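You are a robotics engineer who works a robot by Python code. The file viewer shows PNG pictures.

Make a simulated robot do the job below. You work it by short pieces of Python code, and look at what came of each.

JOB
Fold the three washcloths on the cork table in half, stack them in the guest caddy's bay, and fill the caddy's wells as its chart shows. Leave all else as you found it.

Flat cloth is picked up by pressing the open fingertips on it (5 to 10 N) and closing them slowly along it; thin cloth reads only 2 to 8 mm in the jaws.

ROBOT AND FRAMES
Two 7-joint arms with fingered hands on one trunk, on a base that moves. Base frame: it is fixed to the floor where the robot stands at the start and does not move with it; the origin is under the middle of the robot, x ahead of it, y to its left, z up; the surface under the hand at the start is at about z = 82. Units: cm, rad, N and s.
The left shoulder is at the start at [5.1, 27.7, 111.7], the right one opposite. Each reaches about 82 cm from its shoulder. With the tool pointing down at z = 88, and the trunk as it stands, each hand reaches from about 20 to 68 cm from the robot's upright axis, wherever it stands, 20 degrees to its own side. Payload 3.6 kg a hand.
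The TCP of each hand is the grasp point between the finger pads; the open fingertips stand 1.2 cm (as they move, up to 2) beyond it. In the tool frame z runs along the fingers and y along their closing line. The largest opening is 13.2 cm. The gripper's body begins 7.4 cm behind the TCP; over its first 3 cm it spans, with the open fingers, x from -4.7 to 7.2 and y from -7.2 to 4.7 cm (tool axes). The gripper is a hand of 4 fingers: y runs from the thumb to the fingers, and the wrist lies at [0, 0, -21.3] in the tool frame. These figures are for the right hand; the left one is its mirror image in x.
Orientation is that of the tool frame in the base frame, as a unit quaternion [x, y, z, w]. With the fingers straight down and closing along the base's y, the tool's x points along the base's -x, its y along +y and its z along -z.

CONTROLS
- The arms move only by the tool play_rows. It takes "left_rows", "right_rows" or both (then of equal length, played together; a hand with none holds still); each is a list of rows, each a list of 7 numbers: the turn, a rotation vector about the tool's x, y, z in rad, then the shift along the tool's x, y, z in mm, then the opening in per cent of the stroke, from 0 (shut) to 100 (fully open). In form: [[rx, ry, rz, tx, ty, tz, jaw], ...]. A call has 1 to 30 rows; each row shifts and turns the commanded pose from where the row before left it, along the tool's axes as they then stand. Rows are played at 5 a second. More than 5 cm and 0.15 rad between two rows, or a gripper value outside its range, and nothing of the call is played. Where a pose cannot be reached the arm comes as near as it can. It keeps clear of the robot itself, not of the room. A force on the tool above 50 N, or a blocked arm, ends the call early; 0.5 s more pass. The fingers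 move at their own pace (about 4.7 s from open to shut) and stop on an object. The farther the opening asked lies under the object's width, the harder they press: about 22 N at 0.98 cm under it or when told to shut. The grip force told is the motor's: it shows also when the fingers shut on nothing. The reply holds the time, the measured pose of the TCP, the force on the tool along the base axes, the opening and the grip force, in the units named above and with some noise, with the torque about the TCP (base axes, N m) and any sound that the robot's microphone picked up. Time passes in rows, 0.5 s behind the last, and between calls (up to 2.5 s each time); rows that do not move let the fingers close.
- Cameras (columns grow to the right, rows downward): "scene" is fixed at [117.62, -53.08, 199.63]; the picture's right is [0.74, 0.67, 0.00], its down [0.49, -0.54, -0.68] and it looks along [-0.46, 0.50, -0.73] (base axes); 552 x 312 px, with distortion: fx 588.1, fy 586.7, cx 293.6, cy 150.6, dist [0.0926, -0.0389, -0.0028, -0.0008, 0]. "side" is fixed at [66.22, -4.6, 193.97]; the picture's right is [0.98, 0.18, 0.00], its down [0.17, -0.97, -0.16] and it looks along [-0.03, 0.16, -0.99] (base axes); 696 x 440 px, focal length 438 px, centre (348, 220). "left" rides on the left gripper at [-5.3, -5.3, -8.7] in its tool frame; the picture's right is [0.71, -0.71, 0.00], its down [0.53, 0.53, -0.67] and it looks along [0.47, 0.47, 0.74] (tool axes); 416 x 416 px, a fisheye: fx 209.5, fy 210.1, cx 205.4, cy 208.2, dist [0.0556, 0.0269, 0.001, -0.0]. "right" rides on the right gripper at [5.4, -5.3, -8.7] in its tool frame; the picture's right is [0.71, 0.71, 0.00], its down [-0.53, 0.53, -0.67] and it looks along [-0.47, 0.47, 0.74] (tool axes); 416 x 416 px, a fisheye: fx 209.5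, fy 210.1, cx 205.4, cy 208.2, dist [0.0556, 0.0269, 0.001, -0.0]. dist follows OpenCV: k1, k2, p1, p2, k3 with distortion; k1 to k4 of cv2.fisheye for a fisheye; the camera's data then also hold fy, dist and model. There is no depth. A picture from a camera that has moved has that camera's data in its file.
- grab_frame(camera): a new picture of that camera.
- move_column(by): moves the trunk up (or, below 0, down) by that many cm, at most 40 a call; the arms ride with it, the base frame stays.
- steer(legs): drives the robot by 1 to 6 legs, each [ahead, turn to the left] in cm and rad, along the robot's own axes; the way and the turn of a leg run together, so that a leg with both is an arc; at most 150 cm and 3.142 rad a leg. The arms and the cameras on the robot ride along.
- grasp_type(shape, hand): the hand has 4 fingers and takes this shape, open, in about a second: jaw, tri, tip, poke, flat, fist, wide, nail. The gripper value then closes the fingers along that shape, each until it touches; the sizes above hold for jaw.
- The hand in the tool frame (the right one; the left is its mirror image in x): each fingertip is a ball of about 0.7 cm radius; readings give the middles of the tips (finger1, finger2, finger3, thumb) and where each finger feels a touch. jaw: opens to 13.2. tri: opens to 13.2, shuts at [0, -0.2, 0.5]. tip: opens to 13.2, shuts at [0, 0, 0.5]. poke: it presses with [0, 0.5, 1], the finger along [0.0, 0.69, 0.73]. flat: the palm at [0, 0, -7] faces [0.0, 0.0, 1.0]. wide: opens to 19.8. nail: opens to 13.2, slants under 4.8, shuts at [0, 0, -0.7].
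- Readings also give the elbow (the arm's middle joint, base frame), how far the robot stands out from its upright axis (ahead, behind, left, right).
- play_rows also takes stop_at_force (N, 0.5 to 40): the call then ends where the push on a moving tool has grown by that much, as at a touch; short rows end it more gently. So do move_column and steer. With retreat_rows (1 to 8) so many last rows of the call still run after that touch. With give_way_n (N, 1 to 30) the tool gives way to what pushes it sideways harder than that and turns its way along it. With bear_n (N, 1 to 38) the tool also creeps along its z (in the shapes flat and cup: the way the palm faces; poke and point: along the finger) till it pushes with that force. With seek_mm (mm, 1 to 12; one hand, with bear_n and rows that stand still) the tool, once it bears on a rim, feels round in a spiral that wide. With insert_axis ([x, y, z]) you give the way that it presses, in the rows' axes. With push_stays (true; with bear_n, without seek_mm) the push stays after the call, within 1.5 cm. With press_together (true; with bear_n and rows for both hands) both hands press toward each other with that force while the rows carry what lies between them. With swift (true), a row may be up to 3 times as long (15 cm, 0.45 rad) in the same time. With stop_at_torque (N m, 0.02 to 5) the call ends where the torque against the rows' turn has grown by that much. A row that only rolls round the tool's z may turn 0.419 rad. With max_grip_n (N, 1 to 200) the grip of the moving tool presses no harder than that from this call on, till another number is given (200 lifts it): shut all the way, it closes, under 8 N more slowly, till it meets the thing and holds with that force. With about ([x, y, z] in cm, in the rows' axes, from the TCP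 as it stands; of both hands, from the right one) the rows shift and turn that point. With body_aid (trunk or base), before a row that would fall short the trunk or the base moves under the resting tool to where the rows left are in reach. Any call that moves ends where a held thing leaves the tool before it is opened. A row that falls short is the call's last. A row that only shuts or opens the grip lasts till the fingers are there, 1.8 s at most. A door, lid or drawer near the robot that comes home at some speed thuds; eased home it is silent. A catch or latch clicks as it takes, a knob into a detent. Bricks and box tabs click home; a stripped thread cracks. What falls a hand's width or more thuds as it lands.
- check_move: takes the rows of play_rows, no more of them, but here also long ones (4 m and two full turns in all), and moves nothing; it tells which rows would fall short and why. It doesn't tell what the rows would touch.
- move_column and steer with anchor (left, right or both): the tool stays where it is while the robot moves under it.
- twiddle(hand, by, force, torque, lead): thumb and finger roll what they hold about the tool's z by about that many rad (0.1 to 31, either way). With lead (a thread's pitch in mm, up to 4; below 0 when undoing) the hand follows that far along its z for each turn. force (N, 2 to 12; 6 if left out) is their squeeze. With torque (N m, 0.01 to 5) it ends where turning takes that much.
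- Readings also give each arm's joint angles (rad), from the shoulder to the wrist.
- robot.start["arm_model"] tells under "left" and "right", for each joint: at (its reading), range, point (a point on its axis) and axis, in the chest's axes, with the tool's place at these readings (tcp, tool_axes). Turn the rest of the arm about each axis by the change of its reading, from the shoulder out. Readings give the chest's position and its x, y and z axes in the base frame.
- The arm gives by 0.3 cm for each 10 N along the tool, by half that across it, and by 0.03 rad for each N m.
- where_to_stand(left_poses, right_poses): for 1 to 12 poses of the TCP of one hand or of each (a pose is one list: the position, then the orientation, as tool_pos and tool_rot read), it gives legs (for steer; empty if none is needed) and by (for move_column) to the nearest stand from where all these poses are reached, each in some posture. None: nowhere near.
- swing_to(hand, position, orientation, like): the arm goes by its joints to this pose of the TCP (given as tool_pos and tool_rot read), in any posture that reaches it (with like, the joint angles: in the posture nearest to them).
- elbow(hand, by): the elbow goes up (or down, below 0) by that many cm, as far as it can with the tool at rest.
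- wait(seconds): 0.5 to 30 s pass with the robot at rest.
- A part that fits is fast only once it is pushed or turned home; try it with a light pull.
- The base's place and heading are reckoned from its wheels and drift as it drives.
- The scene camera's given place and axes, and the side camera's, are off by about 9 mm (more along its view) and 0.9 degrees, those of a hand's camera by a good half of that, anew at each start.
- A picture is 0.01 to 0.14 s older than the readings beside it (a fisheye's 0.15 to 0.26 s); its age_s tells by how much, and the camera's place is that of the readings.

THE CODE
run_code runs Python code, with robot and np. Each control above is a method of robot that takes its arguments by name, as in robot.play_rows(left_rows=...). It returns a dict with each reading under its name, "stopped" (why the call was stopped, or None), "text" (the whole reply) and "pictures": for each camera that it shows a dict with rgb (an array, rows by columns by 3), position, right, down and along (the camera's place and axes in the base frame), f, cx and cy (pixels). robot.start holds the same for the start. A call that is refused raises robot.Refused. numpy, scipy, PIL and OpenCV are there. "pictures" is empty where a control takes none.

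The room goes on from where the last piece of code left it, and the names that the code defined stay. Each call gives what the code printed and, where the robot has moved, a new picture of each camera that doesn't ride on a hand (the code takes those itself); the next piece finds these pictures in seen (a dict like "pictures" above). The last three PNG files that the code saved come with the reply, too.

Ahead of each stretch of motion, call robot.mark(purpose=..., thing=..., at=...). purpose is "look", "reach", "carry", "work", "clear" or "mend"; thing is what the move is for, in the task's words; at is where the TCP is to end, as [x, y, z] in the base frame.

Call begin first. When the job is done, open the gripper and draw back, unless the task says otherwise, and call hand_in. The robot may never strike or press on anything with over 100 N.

Request:
begin()

```text
The code runs in /workdir/runs/start0.
time_s: 0.0
left_tool_pos: [44.07, 39.8, 102.71]
left_tool_rot: [-0.003, 1.0, 0.0, -0.001]
left_contact_force: [0.0, 0.0, 0.0]
left_wrist_torque: [0.0, 0.0, 0.0]
left_gripper_width: 13.19
left_gripper_force: 0.1
left_shape: jaw
left_fingertips: [[-7.31, 0.0, 0.51], [-0.02, 7.26, 0.49], [7.34, 0.0, 0.49], [-0.03, -7.3, 0.49]]
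left_joint angles: [1.485, 1.492, -1.134, 1.766, -1.306, 1.716, -0.925]
left_elbow: [19.49, 54.51, 119.3]
right_tool_pos: [35.55, -0.05, 106.36]
right_tool_rot: [0.003, 1.0, 0.001, 0.0]
right_contact_force: [0.0, 0.0, 0.0]
right_wrist_torque: [0.0, 0.0, 0.0]
right_gripper_width: 13.19
right_gripper_force: 0.1
right_shape: jaw
right_fingertips: [[7.22, -0.02, 0.49], [0.0, 7.21, 0.51], [-7.15, 0.02, 0.52], [0.08, -7.27, 0.45]]
right_joint angles: [1.909, 0.539, -1.154, 1.716, 1.934, -1.688, 0.063]
right_elbow: [34.38, -28.71, 123.42]
trunk travel left (down, up): [-37.7, 29.9]
robot x, y, heading: [-0.07, -0.0, 0.004]
stands out: [52.0, 25.0, 61.0, 36.0]
chest position: [1.12, 0.01, 109.98]
chest axes: [[0.9988, 0.0, -0.0492], [0.0, 1.0, -0.0001], [0.0492, 0.0, 0.9988]]
at 0 s; pictures: scene, side
```

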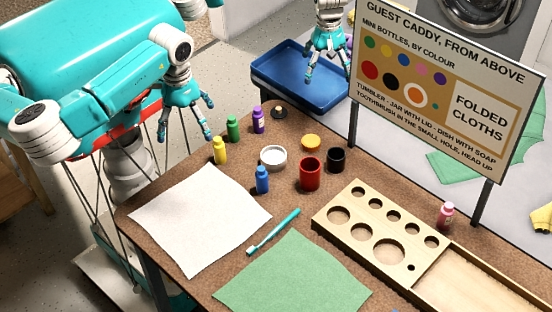

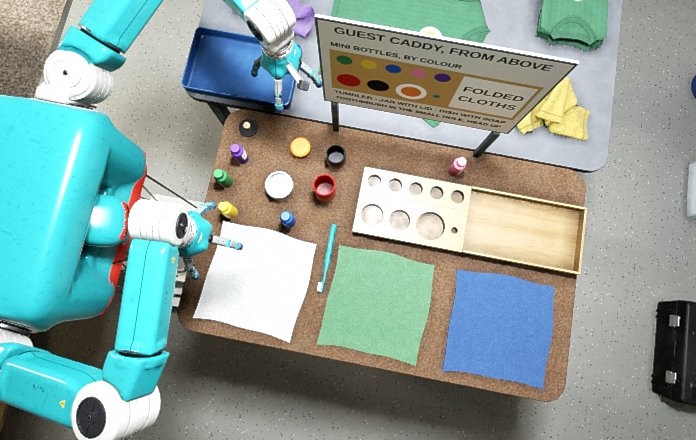

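```python
import cv2, json
from PIL import Image
print(robot.start.keys())
for k,v in robot.start['pictures'].items():
    print(k,{a:(b if a!='rgb' else b.shape) for a,b in v.items()})
def save(img,name,s=2,box=None):
    if isinstance(img,dict): img=img['rgb']
    im=Image.fromarray(img)
    if box: im=im.crop(box)
    im=im.resize((int(im.width*s),int(im.height*s)),Image.LANCZOS); im.save(name)
P0=robot.start['pictures']
save(P0['scene'],'a.png',3); save(P0['side'],'b.png',3,(170,0,620,420))
L=robot.grab_frame(camera='left'); R=robot.grab_frame(camera='right')
print(L.keys())
print(robot.start['arm_model'])
save(np.hstack([L['pictures']['left']['rgb'],R['pictures']['right']['rgb']]),'c.png',2)
```

```text
dict_keys(['stopped', 'text', 'time_s', 'left_tool_pos', 'left_tool_rot', 'left_contact_force', 'left_wrist_torque', 'left_gripper_width', 'left_gripper_force', 'left_shape', 'left_fingertips', 'left_joint angles', 'left_elbow', 'right_tool_pos', 'right_tool_rot', 'right_contact_force', 'right_wrist_torque', 'right_gripper_width', 'right_gripper_force', 'right_shape', 'right_fingertips', 'right_joint angles', 'right_elbow', 'trunk travel left (down, up)', 'robot x, y, heading', 'stands out', 'chest position', 'chest axes', 'pictures', 'arm_model'])
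scene {'position': array([117.62, -53.08, 199.63]), 'right': array([0.7389, 0.6739, 0.    ]), 'down': array([ 0.4924, -0.5399, -0.6827]), 'along': array([-0.46  ,  0.5044, -0.7307]), 'f': 588.1, 'cx': 293.6, 'cy': 150.6, 'fy': 586.7, 'dist': array([ 0.0926, -0.0389, -0.0028, -0.0008,  0.    ]), 'model': 'radial', 'age_s': 0.041, 'rgb': (312, 552, 3)}
right {'position': array([ 30.11,  -5.27, 115.12]), 'right': array([-7.044e-01,  7.099e-01,  2.000e-04]), 'down': array([0.5271, 0.5228, 0.67  ]), 'along': array([ 0.4756,  0.472 , -0.7424]), 'f': 209.5, 'cx': 205.4, 'cy': 208.2, 'fy': 210.1, 'dist': array([ 0.0556,  0.0269,  0.001 , -0.    ]), 'model': 'fisheye', 'age_s': 0.176, 'rgb': (416, 416, 3)}
left {'position': array([ 49.37,  34.56, 111.45]), 'right': array([-7.016e-01, -7.126e-01,  1.000e-04]), 'down': array([-0.5292,  0.5211,  0.6697]), 'along': array([-0.4772,  0.4699, -0.7426]), 'f': 209.5, 'cx': 205.4, 'cy': 208.2, 'fy': 210.1, 'dist': array([ 0.0556,  0.0269,  0.001 , -0.    ]), 'model': 'fisheye', 'age_s': 0.207, 'rgb': (416, 416, 3)}
side {'position': array([ 66.22,  -4.6 , 193.97]), 'right': array([0.9842, 0.1772, 0.    ]), 'down': array([ 0.175 , -0.9718, -0.158 ]), 'along': array([-0.028 ,  0.1555, -0.9874]), 'f': 438.2, 'cx': 348.0, 'cy': 220.0, 'age_s': 0.045, 'rgb': (440, 696, 3)}
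dict_keys(['stopped', 'text', 'taken', 'pictures'])
{'left': {'at': [1.48545, 1.49191, -1.13516, 1.76697, -1.30551, 1.71618, -0.92485], 'range': [[-1.15192, 2.96706], [-0.40143, 2.56563], [-2.56563, 2.56563], [0.03491, 2.51327], [-2.86234, 2.86234], [-2.00713, 2.00713], [-3.00197, 3.00197]], 'point': [[1.89, 21.45, 0.15], [3.9, 27.71, 1.91], [7.34, 36.11, 4.2], [17.94, 54.46, 10.23], [26.74, 51.35, 12.75], [42.14, 39.79, 16.32], [42.4, 39.79, 10.83]], 'axis': [[0.0003, -0.9553, -0.2956], [0.0843, -0.2945, 0.9519], [-0.3683, -0.8969, -0.2448], [0.3142, 0.1277, -0.9407], [-0.7864, 0.5902, -0.1825], [0.5956, 0.8027, 0.0292], [-0.0481, -0.0007, 0.9988]], 'slides': [False, False, False, False, False, False, False], 'tcp': [43.16, 39.8, -4.94], 'tool_axes': [[-0.9988, -0.007, -0.0481], [-0.007, 1.0, 0.0004], [0.0481, 0.0007, -0.9988]]}, 'right': {'at': [1.91026, 0.53861, -1.15401, 1.71548, 1.93435, -1.68756, 0.06318], 'range': [[-1.15192, 2.96706], [-0.40143, 2.56563], [-2.56563, 2.56563], [0.03491, 2.51327], [-2.86234, 2.86234], [-2.00713, 2.00713], [-3.00197, 3.00197]], 'point': [[1.89, -21.46, 0.15], [3.79, -27.47, 2.71], [12.36, -28.69, 6.26], [32.56, -28.67, 15.05], [34.65, -19.5, 17.27], [33.4, -0.08, 19.52], [33.68, -0.07, 14.02]], 'axis': [[-0.0003, -0.9554, 0.2955], [0.3338, -0.2786, -0.9005], [0.9159, -0.1301, 0.3797], [-0.3955, -0.1304, 0.9092], [-0.0639, 0.9914, 0.1144], [0.997, 0.0584, 0.0509], [0.0509, 0.0011, -0.9987]], 'slides': [False, False, False, False, False, False, False], 'tcp': [34.48, -0.06, -1.75], 'tool_axes': [[-0.9987, 0.0048, -0.0509], [0.0047, 1.0, 0.0013], [0.0509, 0.0011, -0.9987]]}}
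at 0 s; pictures: a.png, b.png, c.png
```

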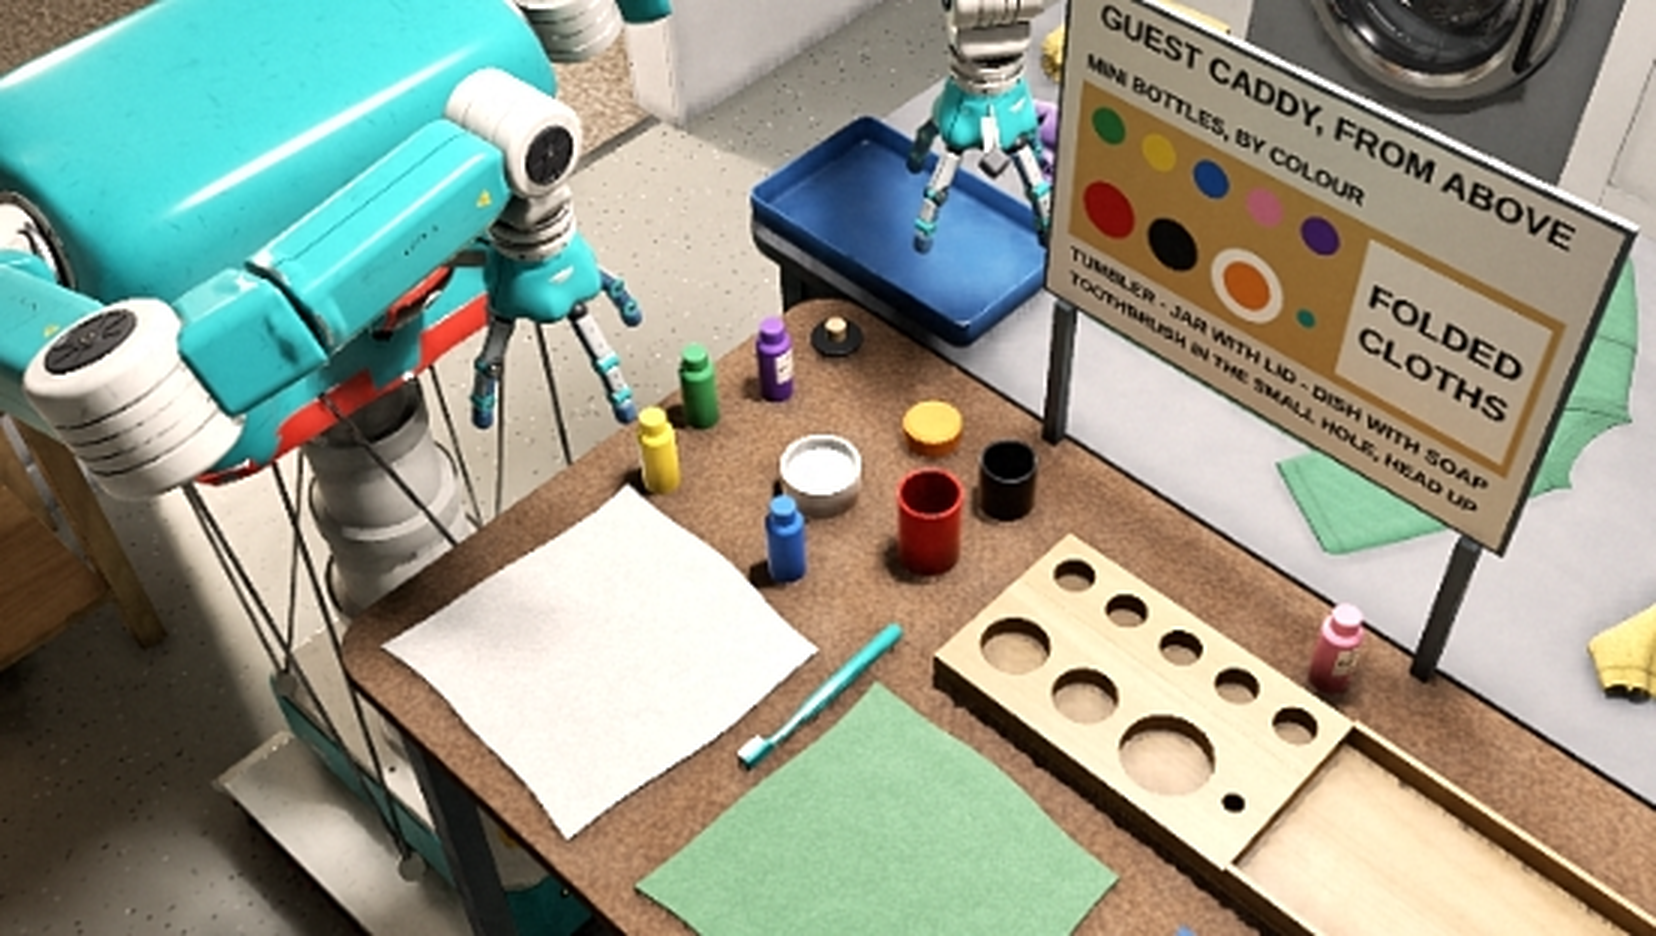

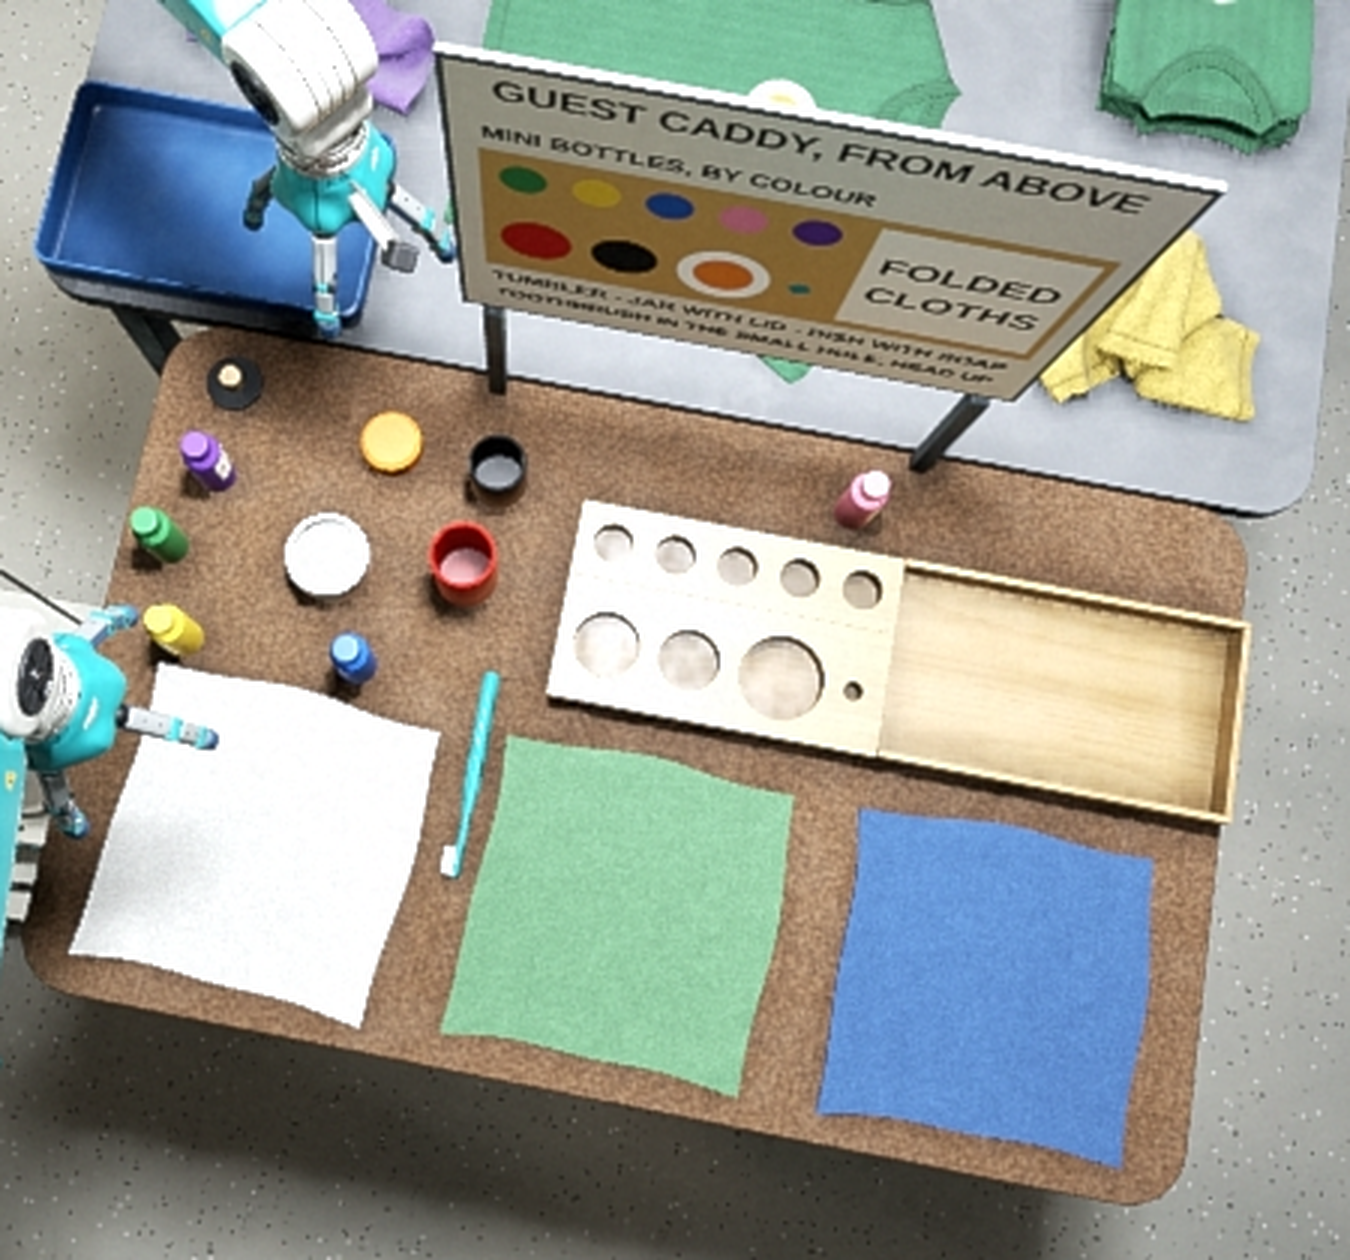

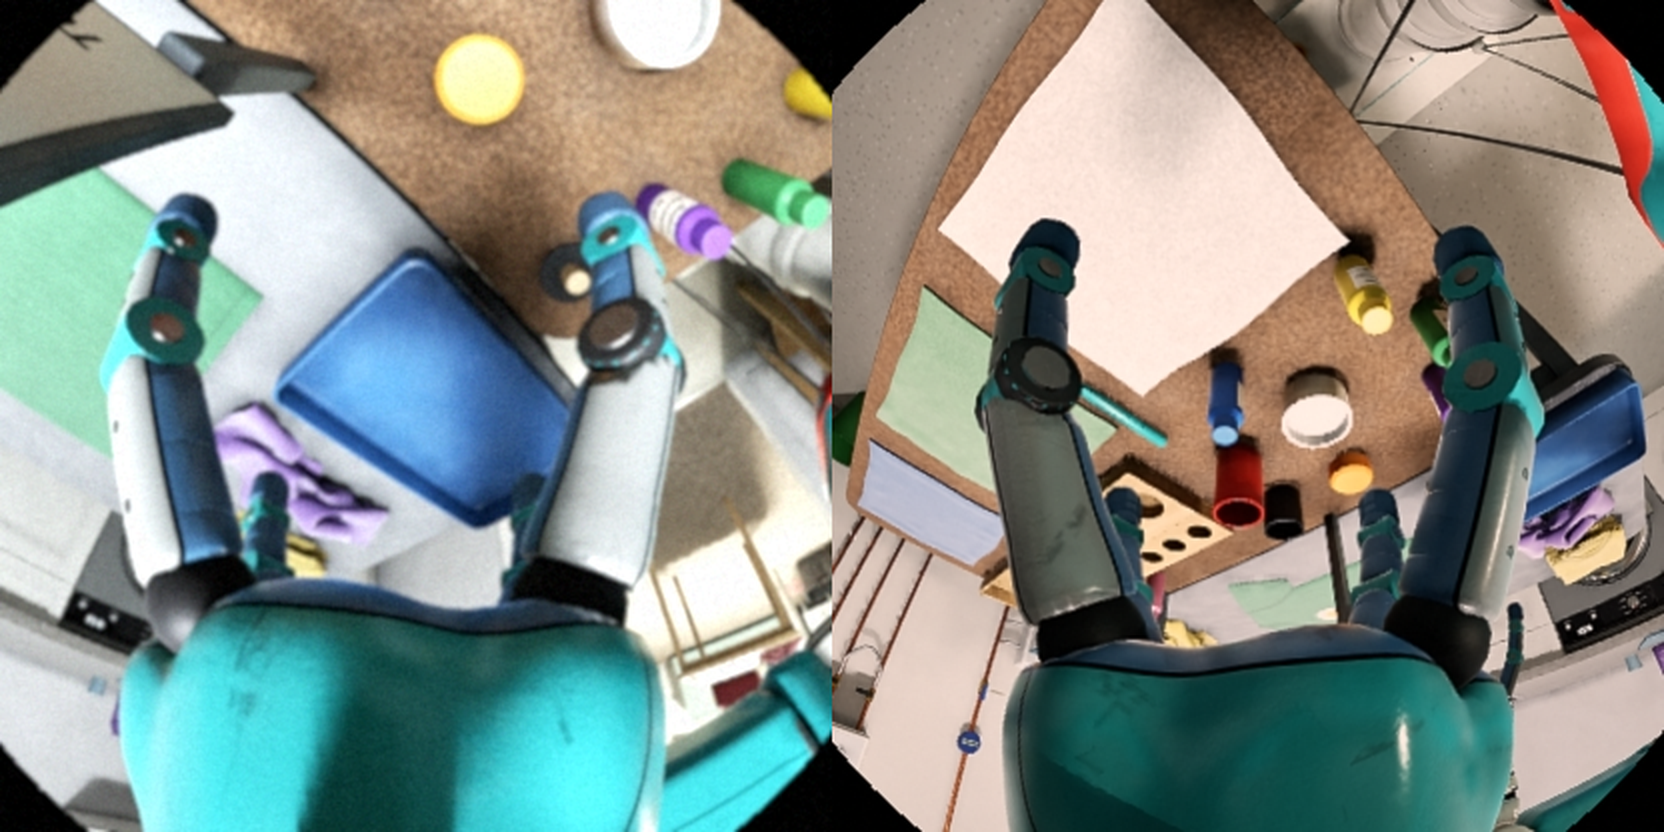

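```python
from scipy.spatial.transform import Rotation as Rot
np.set_printoptions(precision=2,suppress=True,linewidth=160)
def Kof(c): return np.array([[c['f'],0,c['cx']],[0,c.get('fy',c['f']),c['cy']],[0,0,1.]])
def Rof(c): return np.array([c['right'],c['down'],c['along']],float)
def ray(c,uv):
    uv=np.array(uv,float).reshape(-1,1,2); K=Kof(c)
    m=c.get('model')
    if m=='fisheye':
        xd=(uv[:,0,0]-K[0,2])/K[0,0]; yd=(uv[:,0,1]-K[1,2])/K[1,1]; td=np.hypot(xd,yd); k=c['dist']; t=td.copy()
        for _ in range(20):
            f=t*(1+k[0]*t**2+k[1]*t**4+k[2]*t**6+k[3]*t**8)-td
            t-=f/(1+3*k[0]*t**2+5*k[1]*t**4+7*k[2]*t**6+9*k[3]*t**8)
        s=np.sin(t)/np.maximum(td,1e-9); d=np.c_[xd*s,yd*s,np.cos(t)]
    else:
        n=cv2.undistortPoints(uv,K,np.array(c['dist'],float) if m else None).reshape(-1,2)
        d=np.c_[n,np.ones(len(n))]
    d=d@Rof(c); return d/np.linalg.norm(d,axis=1)[:,None]
def proj(c,X):
    X=np.array(X,float).reshape(-1,3); p=(X-c['position'])@Rof(c).T; K=Kof(c); m=c.get('model')
    if m=='fisheye':
        r=np.hypot(p[:,0],p[:,1]); t=np.arctan2(r,p[:,2]); k=c['dist']
        td=t*(1+k[0]*t**2+k[1]*t**4+k[2]*t**6+k[3]*t**8); s=td/np.maximum(r,1e-9)
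        return np.c_[K[0,0]*p[:,0]*s+K[0,2],K[1,1]*p[:,1]*s+K[1,2]]
    return cv2.projectPoints(p,np.zeros(3),np.zeros(3),K,np.array(c['dist'],float) if m else None)[0].reshape(-1,2)
def onz(c,uv,z):
    d=ray(c,uv); return c['position']+d*((z-c['position'][2])/d[:,2])[:,None]
def tri(obs):
    A=np.zeros((3,3)); b=np.zeros(3); ds=[]
    for c,uv in obs:
        d=ray(c,uv)[0]; M=np.eye(3)-np.outer(d,d); A+=M; b+=M@c['position']; ds.append((M,c['position']))
    X=np.linalg.solve(A,b); return X,[round(float(np.linalg.norm(M@(X-p))),2) for M,p in ds]
S,C=P0['side'],P0['scene']
def sb(u,v): return (170+(u+.5)/3-.5,(v+.5)/3-.5)
def sa(u,v): return ((u+.5)/3-.5,(v+.5)/3-.5)
pairs={'w_nl':((159,662),(628,484)),'w_fl':((439,733),(818,650)),'w_fr':((361,1027),(568,838)),'w_nr':((70,953),(383,648)),
'g_nl':((507,737),(876,682)),'g_fl':((794,797),(1119,877)),'g_nr':((442,1031),(636,887)),
'cad_nl':((583,501),(1072,534)),'cad_nr':((548,695),(934,657)),'h_small':((853,690),(1234,802)),
'h1':((613,542),(1074,574)),'h2':((675,554),(1126,610)),'h3':((737,566),(1181,647)),'h4':((799,577),(1237,685)),'h5':((862,589),(1295,725)),
'ht':((607,644),(1015,645)),'hj':((689,659),(1085,696)),'hd':((781,677),(1167,755)),
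'green':((146,521),(695,354)),'yellow':((158,616),(652,416)),'purple':((195,445),(771,326)),'blue':((347,647),(785,505)),'pink':((875,485),(1348,613)),
'knob':((230,375),(836,323)),'soap':((391,440),(933,421)),'jar':((498,461),(1009,460)),'tumb':((463,555),(931,491)),'dish':((327,553),(821,462)),
'tb_end':((491,675),(899,628)),'tb_head':((449,860),(752,748))}
for k,(a,b) in pairs.items():
    print(k,*tri([(S,sb(*a)),(C,sa(*b))]))
for n,p in dict(t1=(185,335),t2=(15,975),t3=(1170,1210),t4=(1250,520),b1=(861,810),b2=(1153,858),b3=(1121,1167),b4=(818,1112),g=(738,1097)).items(): print(n,onz(S,sb(*p),82))
```

```text
w_nl [33.07  6.88 87.32] [0.35, 0.35]
w_fl [56.81  5.38 86.51] [0.48, 0.48]
w_fr [ 55.04 -18.8   86.29] [0.36, 0.36]
w_nr [ 30.98 -17.29  86.17] [0.4, 0.4]
g_nl [62.39  6.05 86.71] [0.51, 0.51]
g_fl [86.41  5.49 86.07] [0.58, 0.58]
g_nr [ 61.41 -18.02  85.8 ] [0.37, 0.37]
cad_nl [65.29 26.35 89.07] [0.77, 0.77]
cad_nr [65.1   9.79 88.68] [0.49, 0.49]
h_small [89.47 14.73 88.34] [0.62, 0.62]
h1 [68.18 23.2  89.18] [0.59, 0.59]
h2 [73.38 23.18 88.97] [0.61, 0.61]
h3 [78.61 23.19 88.79] [0.68, 0.68]
h4 [83.79 23.24 88.59] [0.69, 0.69]
h5 [89.04 23.17 88.51] [0.68, 0.68]
ht [69.1  14.74 88.91] [0.52, 0.52]
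hj [75.91 14.81 88.5 ] [0.56, 0.56]
hd [83.55 14.74 88.35] [0.61, 0.61]
green [32.04 16.64 95.15] [0.3, 0.3]
yellow [34.39  9.53 94.57] [0.24, 0.24]
purple [34.56 23.25 95.45] [0.35, 0.35]
blue [49.27  9.87 94.44] [0.4, 0.4]
pink [87.77 30.27 94.19] [0.8, 0.8]
knob [34.53 31.16 90.35] [0.47, 0.47]
soap [48.59 28.41 89.35] [0.54, 0.54]
jar [57.83 27.43 91.83] [0.52, 0.52]
tumb [56.77 18.69 94.4 ] [0.53, 0.53]
dish [45.47 17.76 90.39] [0.45, 0.45]
tb_end [60.27 10.91 87.03] [0.63, 0.63]
tb_head [59.54 -4.62 86.59] [0.45, 0.45]
t1 [[26.85 36.65 82.  ]]
t2 [[ 25.21 -20.62  82.  ]]
t3 [[121.55 -22.11  82.  ]]
t4 [[122.59  36.49  82.  ]]
b1 [[92.49  5.35 82.  ]]
b2 [[117.26   5.72  82.  ]]
b3 [[117.29 -19.51  82.  ]]
b4 [[ 92.44 -19.62  82.  ]]
g [[ 85.82 -19.62  82.  ]]
at 0 s; pictures: none, as the robot has not moved
```

```python
st=robot.start
def tips(s,h): 
    return np.array(s[h+'_tool_pos'])+Rot.from_quat(s[h+'_tool_rot']).apply(np.array(s[h+'_fingertips']))
def over(c,pts,name,s=3,box=None,grid=0,col=(255,0,0),polys=[]):
    im=Image.fromarray(c['rgb']); 
    if box is None: box=(0,0,im.width,im.height)
    im=im.crop(box); im=np.array(im.resize((int(im.width*s),int(im.height*s)),Image.BICUBIC))
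    f=lambda u,v:(int(round((u-box[0]+.5)*s-.5)),int(round((v-box[1]+.5)*s-.5)))
    if grid:
        for u in range((box[0]//grid+1)*grid,box[2],grid):
            x=f(u,0)[0]; cv2.line(im,(x,0),(x,8),(255,255,0),1); cv2.putText(im,str(u),(x+2,20),0,.4,(255,0,255),1)
        for v in range((box[1]//grid+1)*grid,box[3],grid):
            y=f(0,v)[1]; cv2.line(im,(0,y),(8,y),(255,255,0),1); cv2.putText(im,str(v),(10,y+4),0,.4,(255,0,255),1)
    if pts is not None and len(pts):
        for u,v in proj(c,pts):
            if abs(u)<3000 and abs(v)<3000: cv2.drawMarker(im,f(u,v),col,cv2.MARKER_CROSS,9,1)
    for pl in polys:
        q=np.array([f(u,v) for u,v in proj(c,pl)],np.int32); cv2.polylines(im,[q],True,col,1,cv2.LINE_AA)
    if name: Image.fromarray(im).save(name)
    return im
T=np.vstack([tips(st,'right'),tips(st,'left')]); print(T)
print(proj(S,T)); print(proj(C,T))
over(S,T,'a.png',5,(160,30,400,300),20); over(C,T,'b.png',5,(130,20,400,230),20)
Lc,Rc=L['pictures']['left'],R['pictures']['right']
Image.fromarray(np.hstack([over(Lc,T[4:],None,2.3,grid=20),over(Rc,T[:4],None,2.3,grid=20)])).save('c.png')
```

```text
[[ 28.33  -0.03 105.87]
 [ 35.59   7.16 105.86]
 [ 42.7   -0.07 105.84]
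 [ 35.43  -7.32 105.9 ]
 [ 51.38  39.84 102.19]
 [ 44.05  47.06 102.22]
 [ 36.73  39.76 102.23]
 [ 44.14  32.5  102.22]]
[[167.9  234.04]
 [210.9  205.99]
 [237.21 246.81]
 [193.64 275.99]
 [317.89  80.04]
 [292.06  45.21]
 [253.65  69.46]
 [279.53 105.14]]
[[162.49 113.3 ]
 [207.19 112.23]
 [204.36 143.86]
 [156.98 145.1 ]
 [347.86  86.19]
 [343.37  60.49]
 [304.2   61.61]
 [307.04  87.57]]
at 0 s; pictures: a.png, b.png, c.png
```

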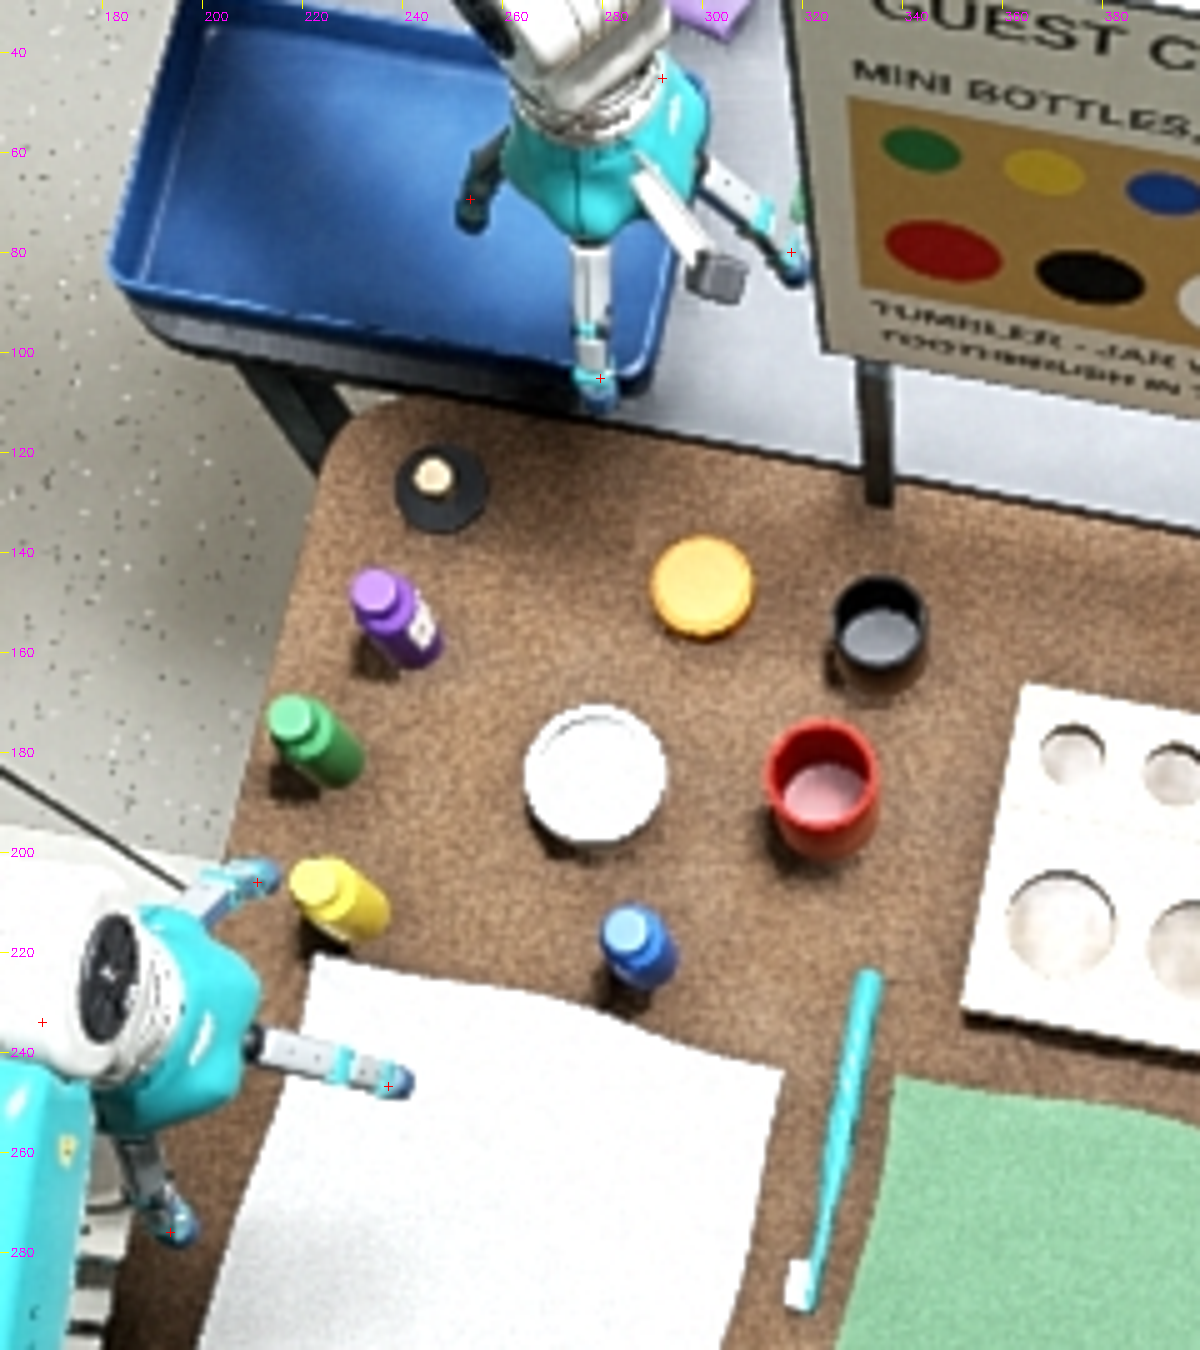

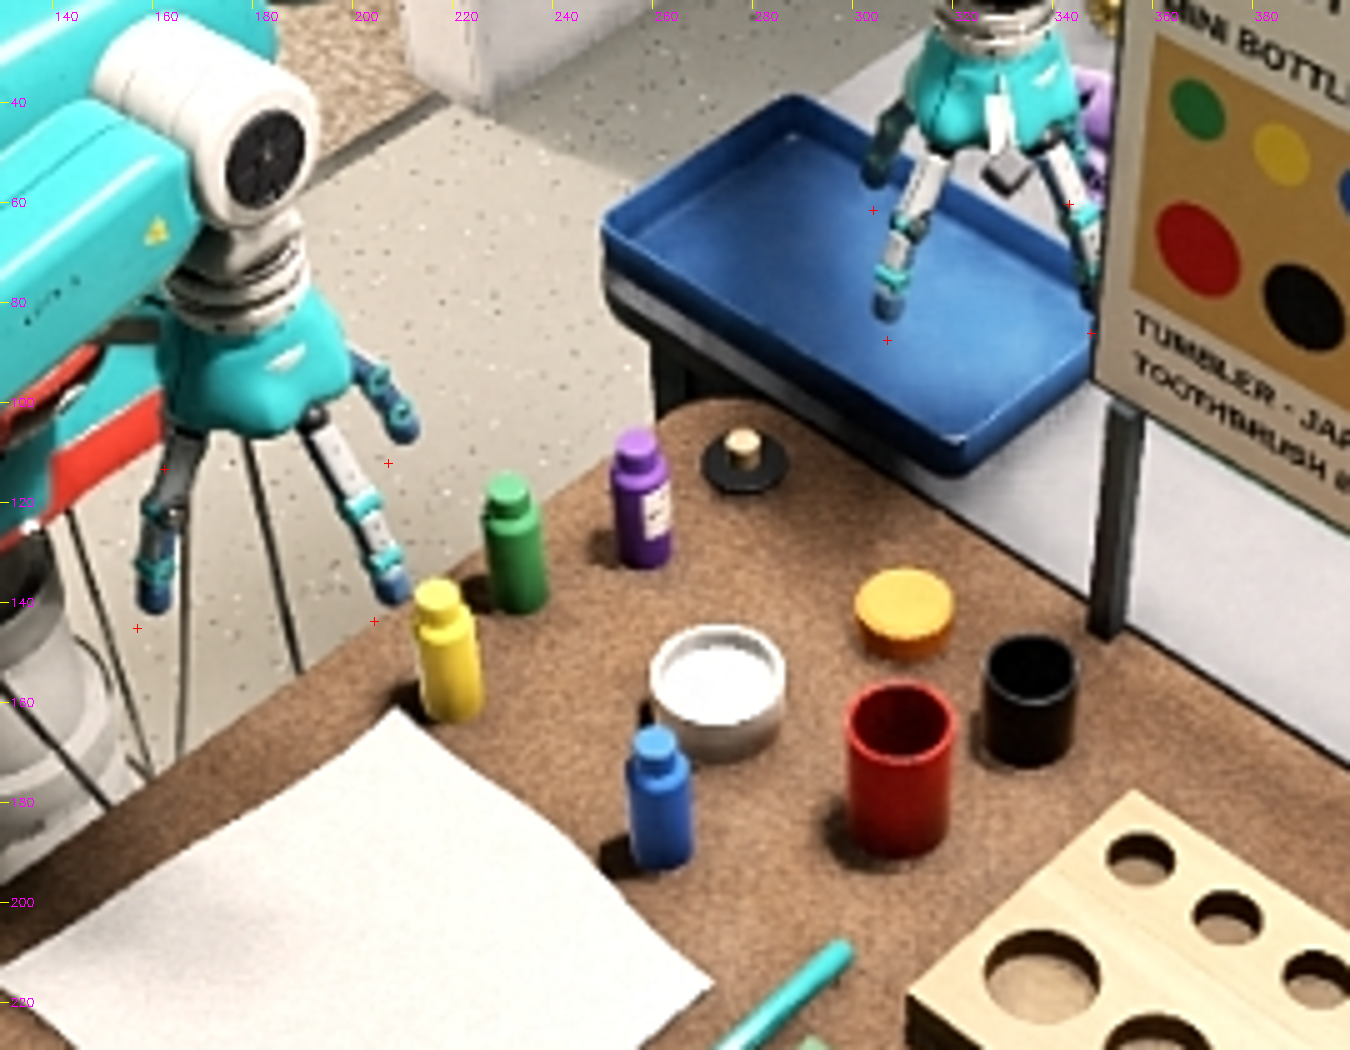

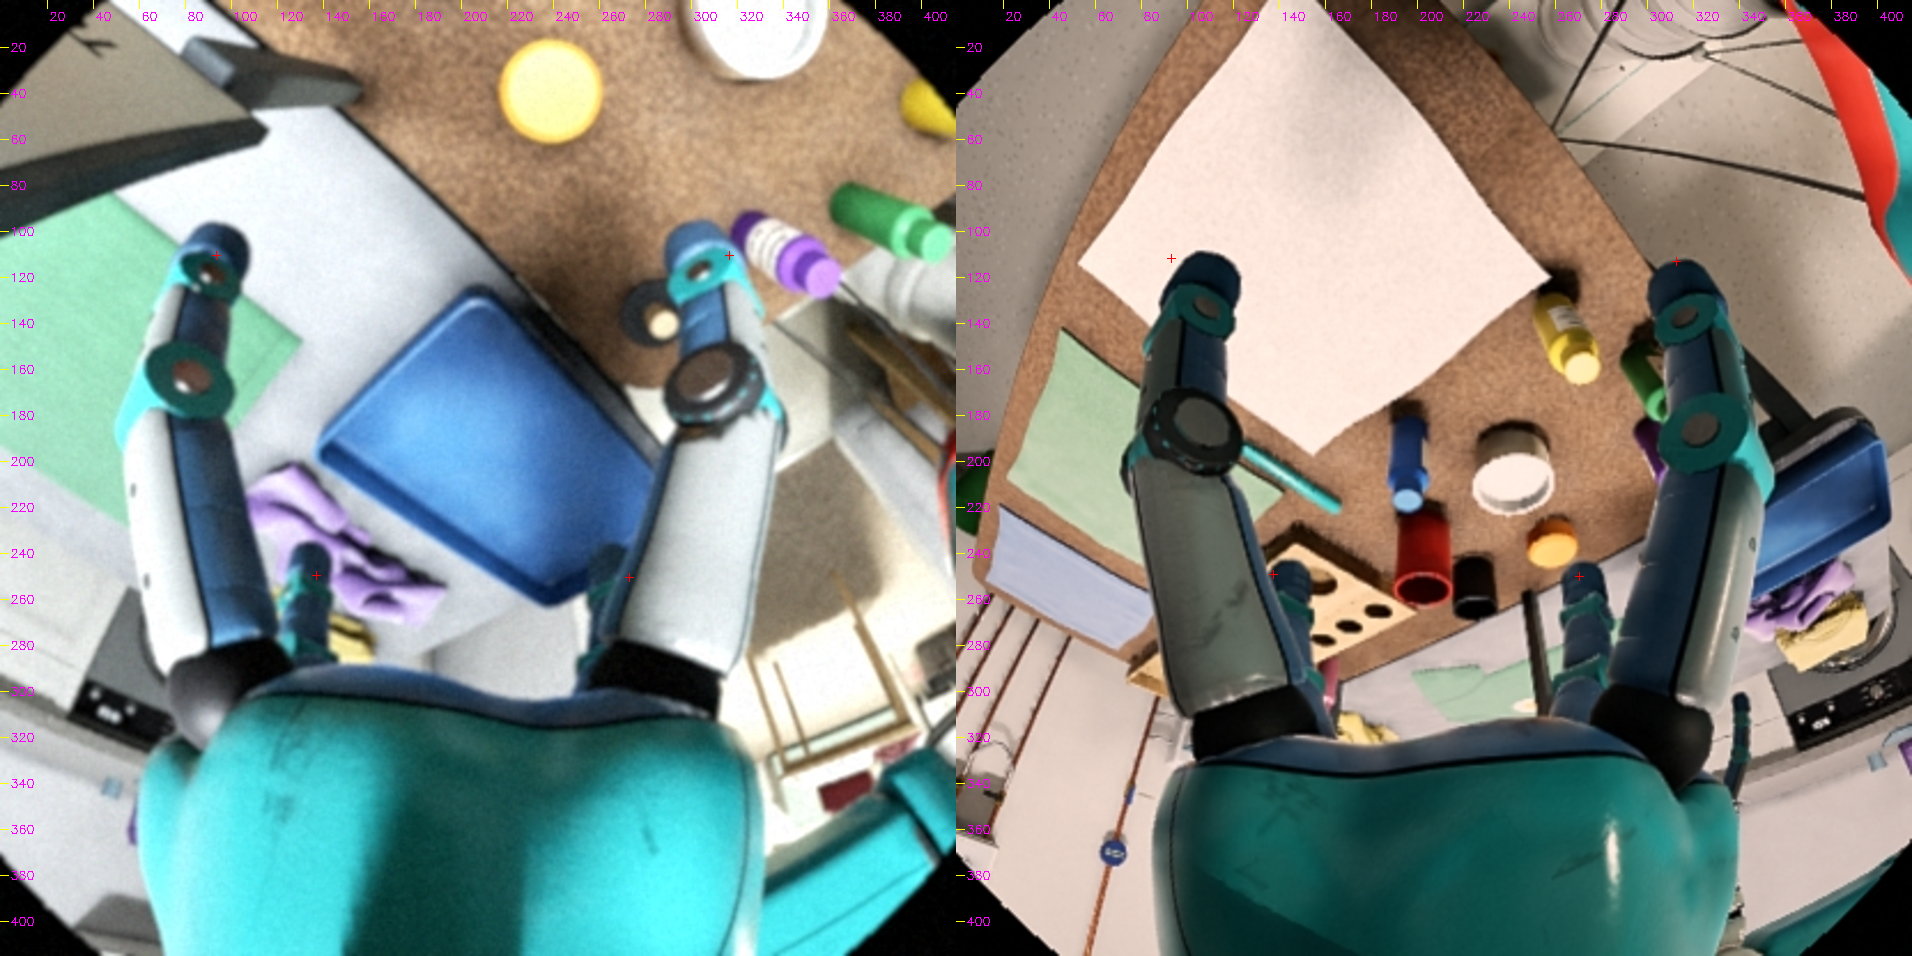

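```python
from scipy.optimize import least_squares
def pz(u,v,box,s): return (box[0]+(u+.5)/s-.5, box[1]+(v+.5)/s-.5)
A5=lambda u,v:pz(u,v,(160,30),5); B5=lambda u,v:pz(u,v,(130,20),5)
HL=lambda u,v:pz(u,v,(0,0),2.3); HR=lambda u,v:pz(u-956,v,(0,0),2.3)
def adj(c,p):
    R0=Rof(c); R1=Rot.from_rotvec(p[3:6]).as_matrix()@R0
    d=dict(c); d['position']=np.array(c['position'])+p[:3]@R0; d['right'],d['down'],d['along']=R1; return d
CAM={'S':(S,'side'),'C':(C,'scene'),'L0':(Lc,'left'),'R0':(Rc,'right')}
OBS=[] # cam, point, uv, sigma
for k,(a,b) in pairs.items():
    sg=.5 if k[0] in 'hwg' or k[:3]=='cad' else .7
    if k[:2]=='tb': sg=2
    OBS+= [('S',k,sb(*a),sg),('C',k,sa(*b),sg)]
OBS+=[('R0','w_nl',HR(1552,276),1),('R0','w_fl',HR(1313,456),1),('R0','w_fr',HR(1078,263),1),('R0','g_nr',HR(1062,327),1),('R0','g_nl',HR(1286,491),1),
('R0','yellow',HR(1583,367),1),('R0','blue',HR(1408,499),1),('R0','tumb',HR(1423,587),1),('R0','dish',HR(1513,483),1.2),('R0','soap',HR(1553,547),1.2),('R0','h1',HR(1378,611),1.2),('R0','h2',HR(1349,626),1.2),
('L0','soap',HL(551,91),1),('L0','purple',HL(824,277),1),('L0','green',HL(935,243),1),('L0','knob',HL(663,324),1),
('R0','g_fr',HR(1006,480),1),('S','g_fr',sb(738,1097),.5),('R0','b_nr',HR(1001,505),1),('S','b_nr',sb(818,1112),.5),('R0','b_fr',HR(985,581),1),('S','b_fr',sb(1121,1167),.5)]
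# known points: cam, xyz, uv, sigma
KN=[('S',T[1],A5(264,877),1.2),('S',T[2],A5(398,1081),1.2),('S',T[3],A5(181,1229),1.2),('S',T[4],A5(793,269),1.2),('S',T[6],A5(472,217),1.2),('S',T[7],A5(598,396),1.2),
('C',T[1],B5(402,427),1.4),('C',T[2],B5(393,587),1.4),('C',T[3],B5(154,598),1.4),('C',T[6],B5(875,173),1.4),('C',T[7],B5(888,306),1.4),
('L0',T[4],HL(216,254),2),('L0',T[7],HL(697,252),2),('L0',T[5],HL(311,563),2),('L0',T[6],HL(610,565),2),
('R0',T[3],HR(1207,285),2),('R0',T[0],HR(1681,291),2),('R0',T[2],HR(1293,580),2),('R0',T[1],HR(1584,583),2)]
for c,X,uv,s in KN: print(c,proj(CAM[c][0],X)[0],np.array(uv))
```

```text
S [210.9  205.99] [212.4 205. ]
S [237.21 246.81] [239.2 245.8]
S [193.64 275.99] [195.8 275.4]
S [317.89  80.04] [318.2  83.4]
S [253.65  69.46] [254.  73.]
S [279.53 105.14] [279.2 108.8]
C [207.19 112.23] [210. 105.]
C [204.36 143.86] [208.2 137. ]
C [156.98 145.1 ] [160.4 139.2]
C [304.2   61.61] [304.6  54.2]
C [307.04  87.57] [307.2  80.8]
L0 [ 93.75 110.54] [ 93.63 110.15]
L0 [316.57 110.73] [302.76 109.28]
L0 [137.26 249.82] [134.93 244.5 ]
L0 [273.22 250.67] [264.93 245.37]
R0 [ 93.18 111.93] [108.85 123.63]
R0 [312.64 113.21] [314.93 126.24]
R0 [137.42 249.48] [146.24 251.89]
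R0 [270.57 250.2 ] [272.76 253.2 ]
at 0 s; pictures: none, as the robot has not moved
```

```python
FLAT=['w_nl','w_fl','w_fr','w_nr','g_nl','g_fl','g_nr','g_fr','b_nr','b_fr']
CADZ=['cad_nl','cad_nr','h_small','h1','h2','h3','h4','h5','ht','hj','hd']
BOT=['green','yellow','purple','blue','pink']
def bundle(zprior=(82.2,.6),verbose=True,extra=None):
    phys=['side','scene','left','right']; cams=list(CAM); names=sorted({o[1] for o in OBS})
    hv=[c for c in cams if CAM[c][1] in('left','right')]
    X0=[]
    for n in names:
        ob=[(CAM[o[0]][0],o[2]) for o in OBS if o[1]==n]
        X0.append(tri(ob)[0] if len(ob)>1 else onz(*ob[0],82)[0])
    x0=np.r_[np.zeros(24+3*len(hv)),82,85,90,np.ravel(X0)]
    o1=24+3*len(hv)
    def unpack(x):
        cp={p:x[6*i:6*i+6] for i,p in enumerate(phys)}
        cs={}
        for c in cams:
            d=adj(CAM[c][0],cp[CAM[c][1]]); 
            cs[c]=d
        sh={c:x[24+3*i:27+3*i] for i,c in enumerate(hv)}
        return cp,cs,sh,x[o1:o1+3],dict(zip(names,x[o1+3:].reshape(-1,3)))
    def res(x,det=False):
        cp,cs,sh,z,X=unpack(x); r=[]; D=[]
        for p in phys:
            k=1 if p in('side','scene') else .6
            r+=list(cp[p][:3]/(k*np.array([.6,.6,1.])))+list(cp[p][3:]/(k*.011))
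        for c in hv: r+=list(sh[c]/.25)
        for c in cams:
            ob=[o for o in OBS if o[0]==c]
            if ob:
                e=proj(cs[c],np.array([X[o[1]] for o in ob])-sh.get(c,0))-np.array([o[2] for o in ob])
                r+=list((e/np.array([o[3] for o in ob])[:,None]).ravel()); D+=[(c,o[1],q) for o,q in zip(ob,e)]
            ob=[o for o in KN if o[0]==c]
            if ob:
                e=proj(cs[c],np.array([o[1] for o in ob]))-np.array([o[2] for o in ob])
                r+=list((e/np.array([o[3] for o in ob])[:,None]).ravel()); D+=[(c,'kn',q) for o,q in zip(ob,e)]
        r+=[(X[n][2]-z[0])/.1 for n in FLAT]+[(X[n][2]-z[1])/.05 for n in CADZ]+[(X[n][2]-z[2])/.1 for n in BOT]+[(z[0]-zprior[0])/zprior[1]]
        if extra: r+=list(extra(X))
        return D if det else np.array(r)
    s=least_squares(res,x0,loss='soft_l1',f_scale=1.5)
    cp,cs,sh,z,X=unpack(s.x)
    if verbose:
        print('cost',s.cost,z); 
        for p in cp: print(p,cp[p][:3],np.degrees(cp[p][3:]))
        print(sh)
        for c,n,e in res(s.x,True):
            if np.hypot(*e)>1.5: print('  ',c,n,e)
    return cp,cs,X
KN=[(c,X,uv,s*2 if c in('L0','R0') else s) for c,X,uv,s in KN]
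cp,cs,X=bundle()
for n in X: print(n,X[n])
```

```text
cost 21.572307909603808 [82.21 84.49 90.16]
side [-0.25  0.71 -1.34] [-0.46 -0.19 -0.28]
scene [ 0.08  0.02 -1.6 ] [ 0.78  0.21 -0.63]
left [ 0.33  0.29 -0.64] [ 0.04 -0.28  0.01]
right [-0.4  -0.3  -0.81] [-0.06 -0.16  0.36]
{'L0': array([-0.01, -0.15,  0.1 ]), 'R0': array([-0.33,  0.05,  0.08])}
   S kn [0.08 1.94]
   R0 kn [-2.28  0.81]
   R0 kn [-1.62 -0.68]
   R0 kn [-1.49 -0.87]
b_fr [117.67 -19.91  82.21]
b_nr [ 92.6  -19.87  82.19]
blue [48.16 10.43 90.16]
cad_nl [65.04 27.58 84.49]
cad_nr [64.8  10.14 84.49]
dish [44.   18.89 85.26]
g_fl [87.03  5.41 82.21]
g_fr [ 85.95 -19.82  82.22]
g_nl [61.88  6.33 82.21]
g_nr [ 60.85 -18.92  82.17]
green [29.74 17.93 90.14]
h1 [68.04 24.31 84.5 ]
h2 [73.52 24.17 84.5 ]
h3 [79.   24.08 84.49]
h4 [84.42 24.02 84.49]
h5 [89.89 23.88 84.49]
h_small [90.28 15.03 84.49]
hd [84.13 15.08 84.49]
hj [76.15 15.24 84.49]
ht [68.97 15.36 84.49]
jar [57.12 28.97 86.95]
knob [32.16 33.54 84.31]
pink [88.61 31.43 90.17]
purple [32.31 25.   90.16]
soap [47.24 30.27 83.8 ]
tb_end [59.7  11.42 82.49]
tb_head [58.93 -4.91 82.53]
tumb [55.95 19.76 89.64]
w_fl [56.11  5.61 82.21]
w_fr [ 54.13 -19.67  82.25]
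w_nl [30.9   7.55 82.21]
w_nr [ 29.08 -17.95  82.19]
yellow [32.53 10.22 90.17]
at 0 s; pictures: none, as the robot has not moved
```

```python
CP=cp
def cal(c,name): return adj(c,CP[name])
def ortho(c,z,x0,x1,y0,y1,s=12,name=None,grid=10,pts=None,polys=[]):
    xs=np.arange(x0,x1,1/s)+.5/s; ys=np.arange(y1,y0,-1/s)-.5/s
    gx,gy=np.meshgrid(xs,ys); Pw=np.c_[gx.ravel(),gy.ravel(),np.full(gx.size,z)]
    if c.get('model')=='fisheye': uv=proj(c,Pw)
    else:
        p=(Pw-c['position'])@Rof(c).T; x=p[:,0]/p[:,2]; y=p[:,1]/p[:,2]
        if c.get('model'):
            k=c['dist']; r2=x*x+y*y; rad=1+k[0]*r2+k[1]*r2**2
            x,y=x*rad+2*k[2]*x*y+k[3]*(r2+2*x*x), y*rad+k[2]*(r2+2*y*y)+2*k[3]*x*y
            x[r2>1]=99
        uv=np.c_[c['f']*x+c['cx'],c.get('fy',c['f'])*y+c['cy']]
    uv=uv.astype(np.float32).reshape(*gx.shape,2)
    im=cv2.remap(c['rgb'],uv[...,0],uv[...,1],cv2.INTER_CUBIC)
    f=lambda x,y:(int(round((x-x0)*s-.5)),int(round((y1-y)*s-.5)))
    if grid:
        ov=im.copy()
        for x in np.arange(np.ceil(x0/grid)*grid,x1,grid): cv2.line(ov,f(x,y0),f(x,y1),(255,255,0),1); cv2.putText(im,'%g'%x,(f(x,0)[0]+2,12),0,.45,(255,0,255),1); cv2.putText(ov,'%g'%x,(f(x,0)[0]+2,12),0,.45,(255,0,255),1)
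        for y in np.arange(np.ceil(y0/grid)*grid,y1,grid): cv2.line(ov,f(x0,y),f(x1,y),(255,255,0),1); cv2.putText(im,'%g'%y,(2,f(0,y)[1]-2),0,.45,(255,0,255),1); cv2.putText(ov,'%g'%y,(2,f(0,y)[1]-2),0,.45,(255,0,255),1)
        im=cv2.addWeighted(im,.7,ov,.3,0)
    if pts is not None:
        for p in pts: cv2.drawMarker(im,f(p[0],p[1]),(255,0,0),cv2.MARKER_CROSS,9,1)
    for pl in polys: cv2.polylines(im,[np.array([f(p[0],p[1]) for p in pl],np.int32)],True,(255,0,0),1,cv2.LINE_AA)
    if name: Image.fromarray(im).save(name)
    return im
ortho(cs['S'],82.2,20,130,-30,45,14,'a.png',5)
ims=[ortho(cs[k],0,-120,220,-200,100,2.5,None,20) for k in('S','C','R0','L0')]
Image.fromarray(np.vstack([np.hstack(ims[:2]),np.hstack(ims[2:])])).save('b.png')
save(Rc,'c.png',3.5)
```

```text
at 0 s; pictures: a.png, b.png, c.png
```

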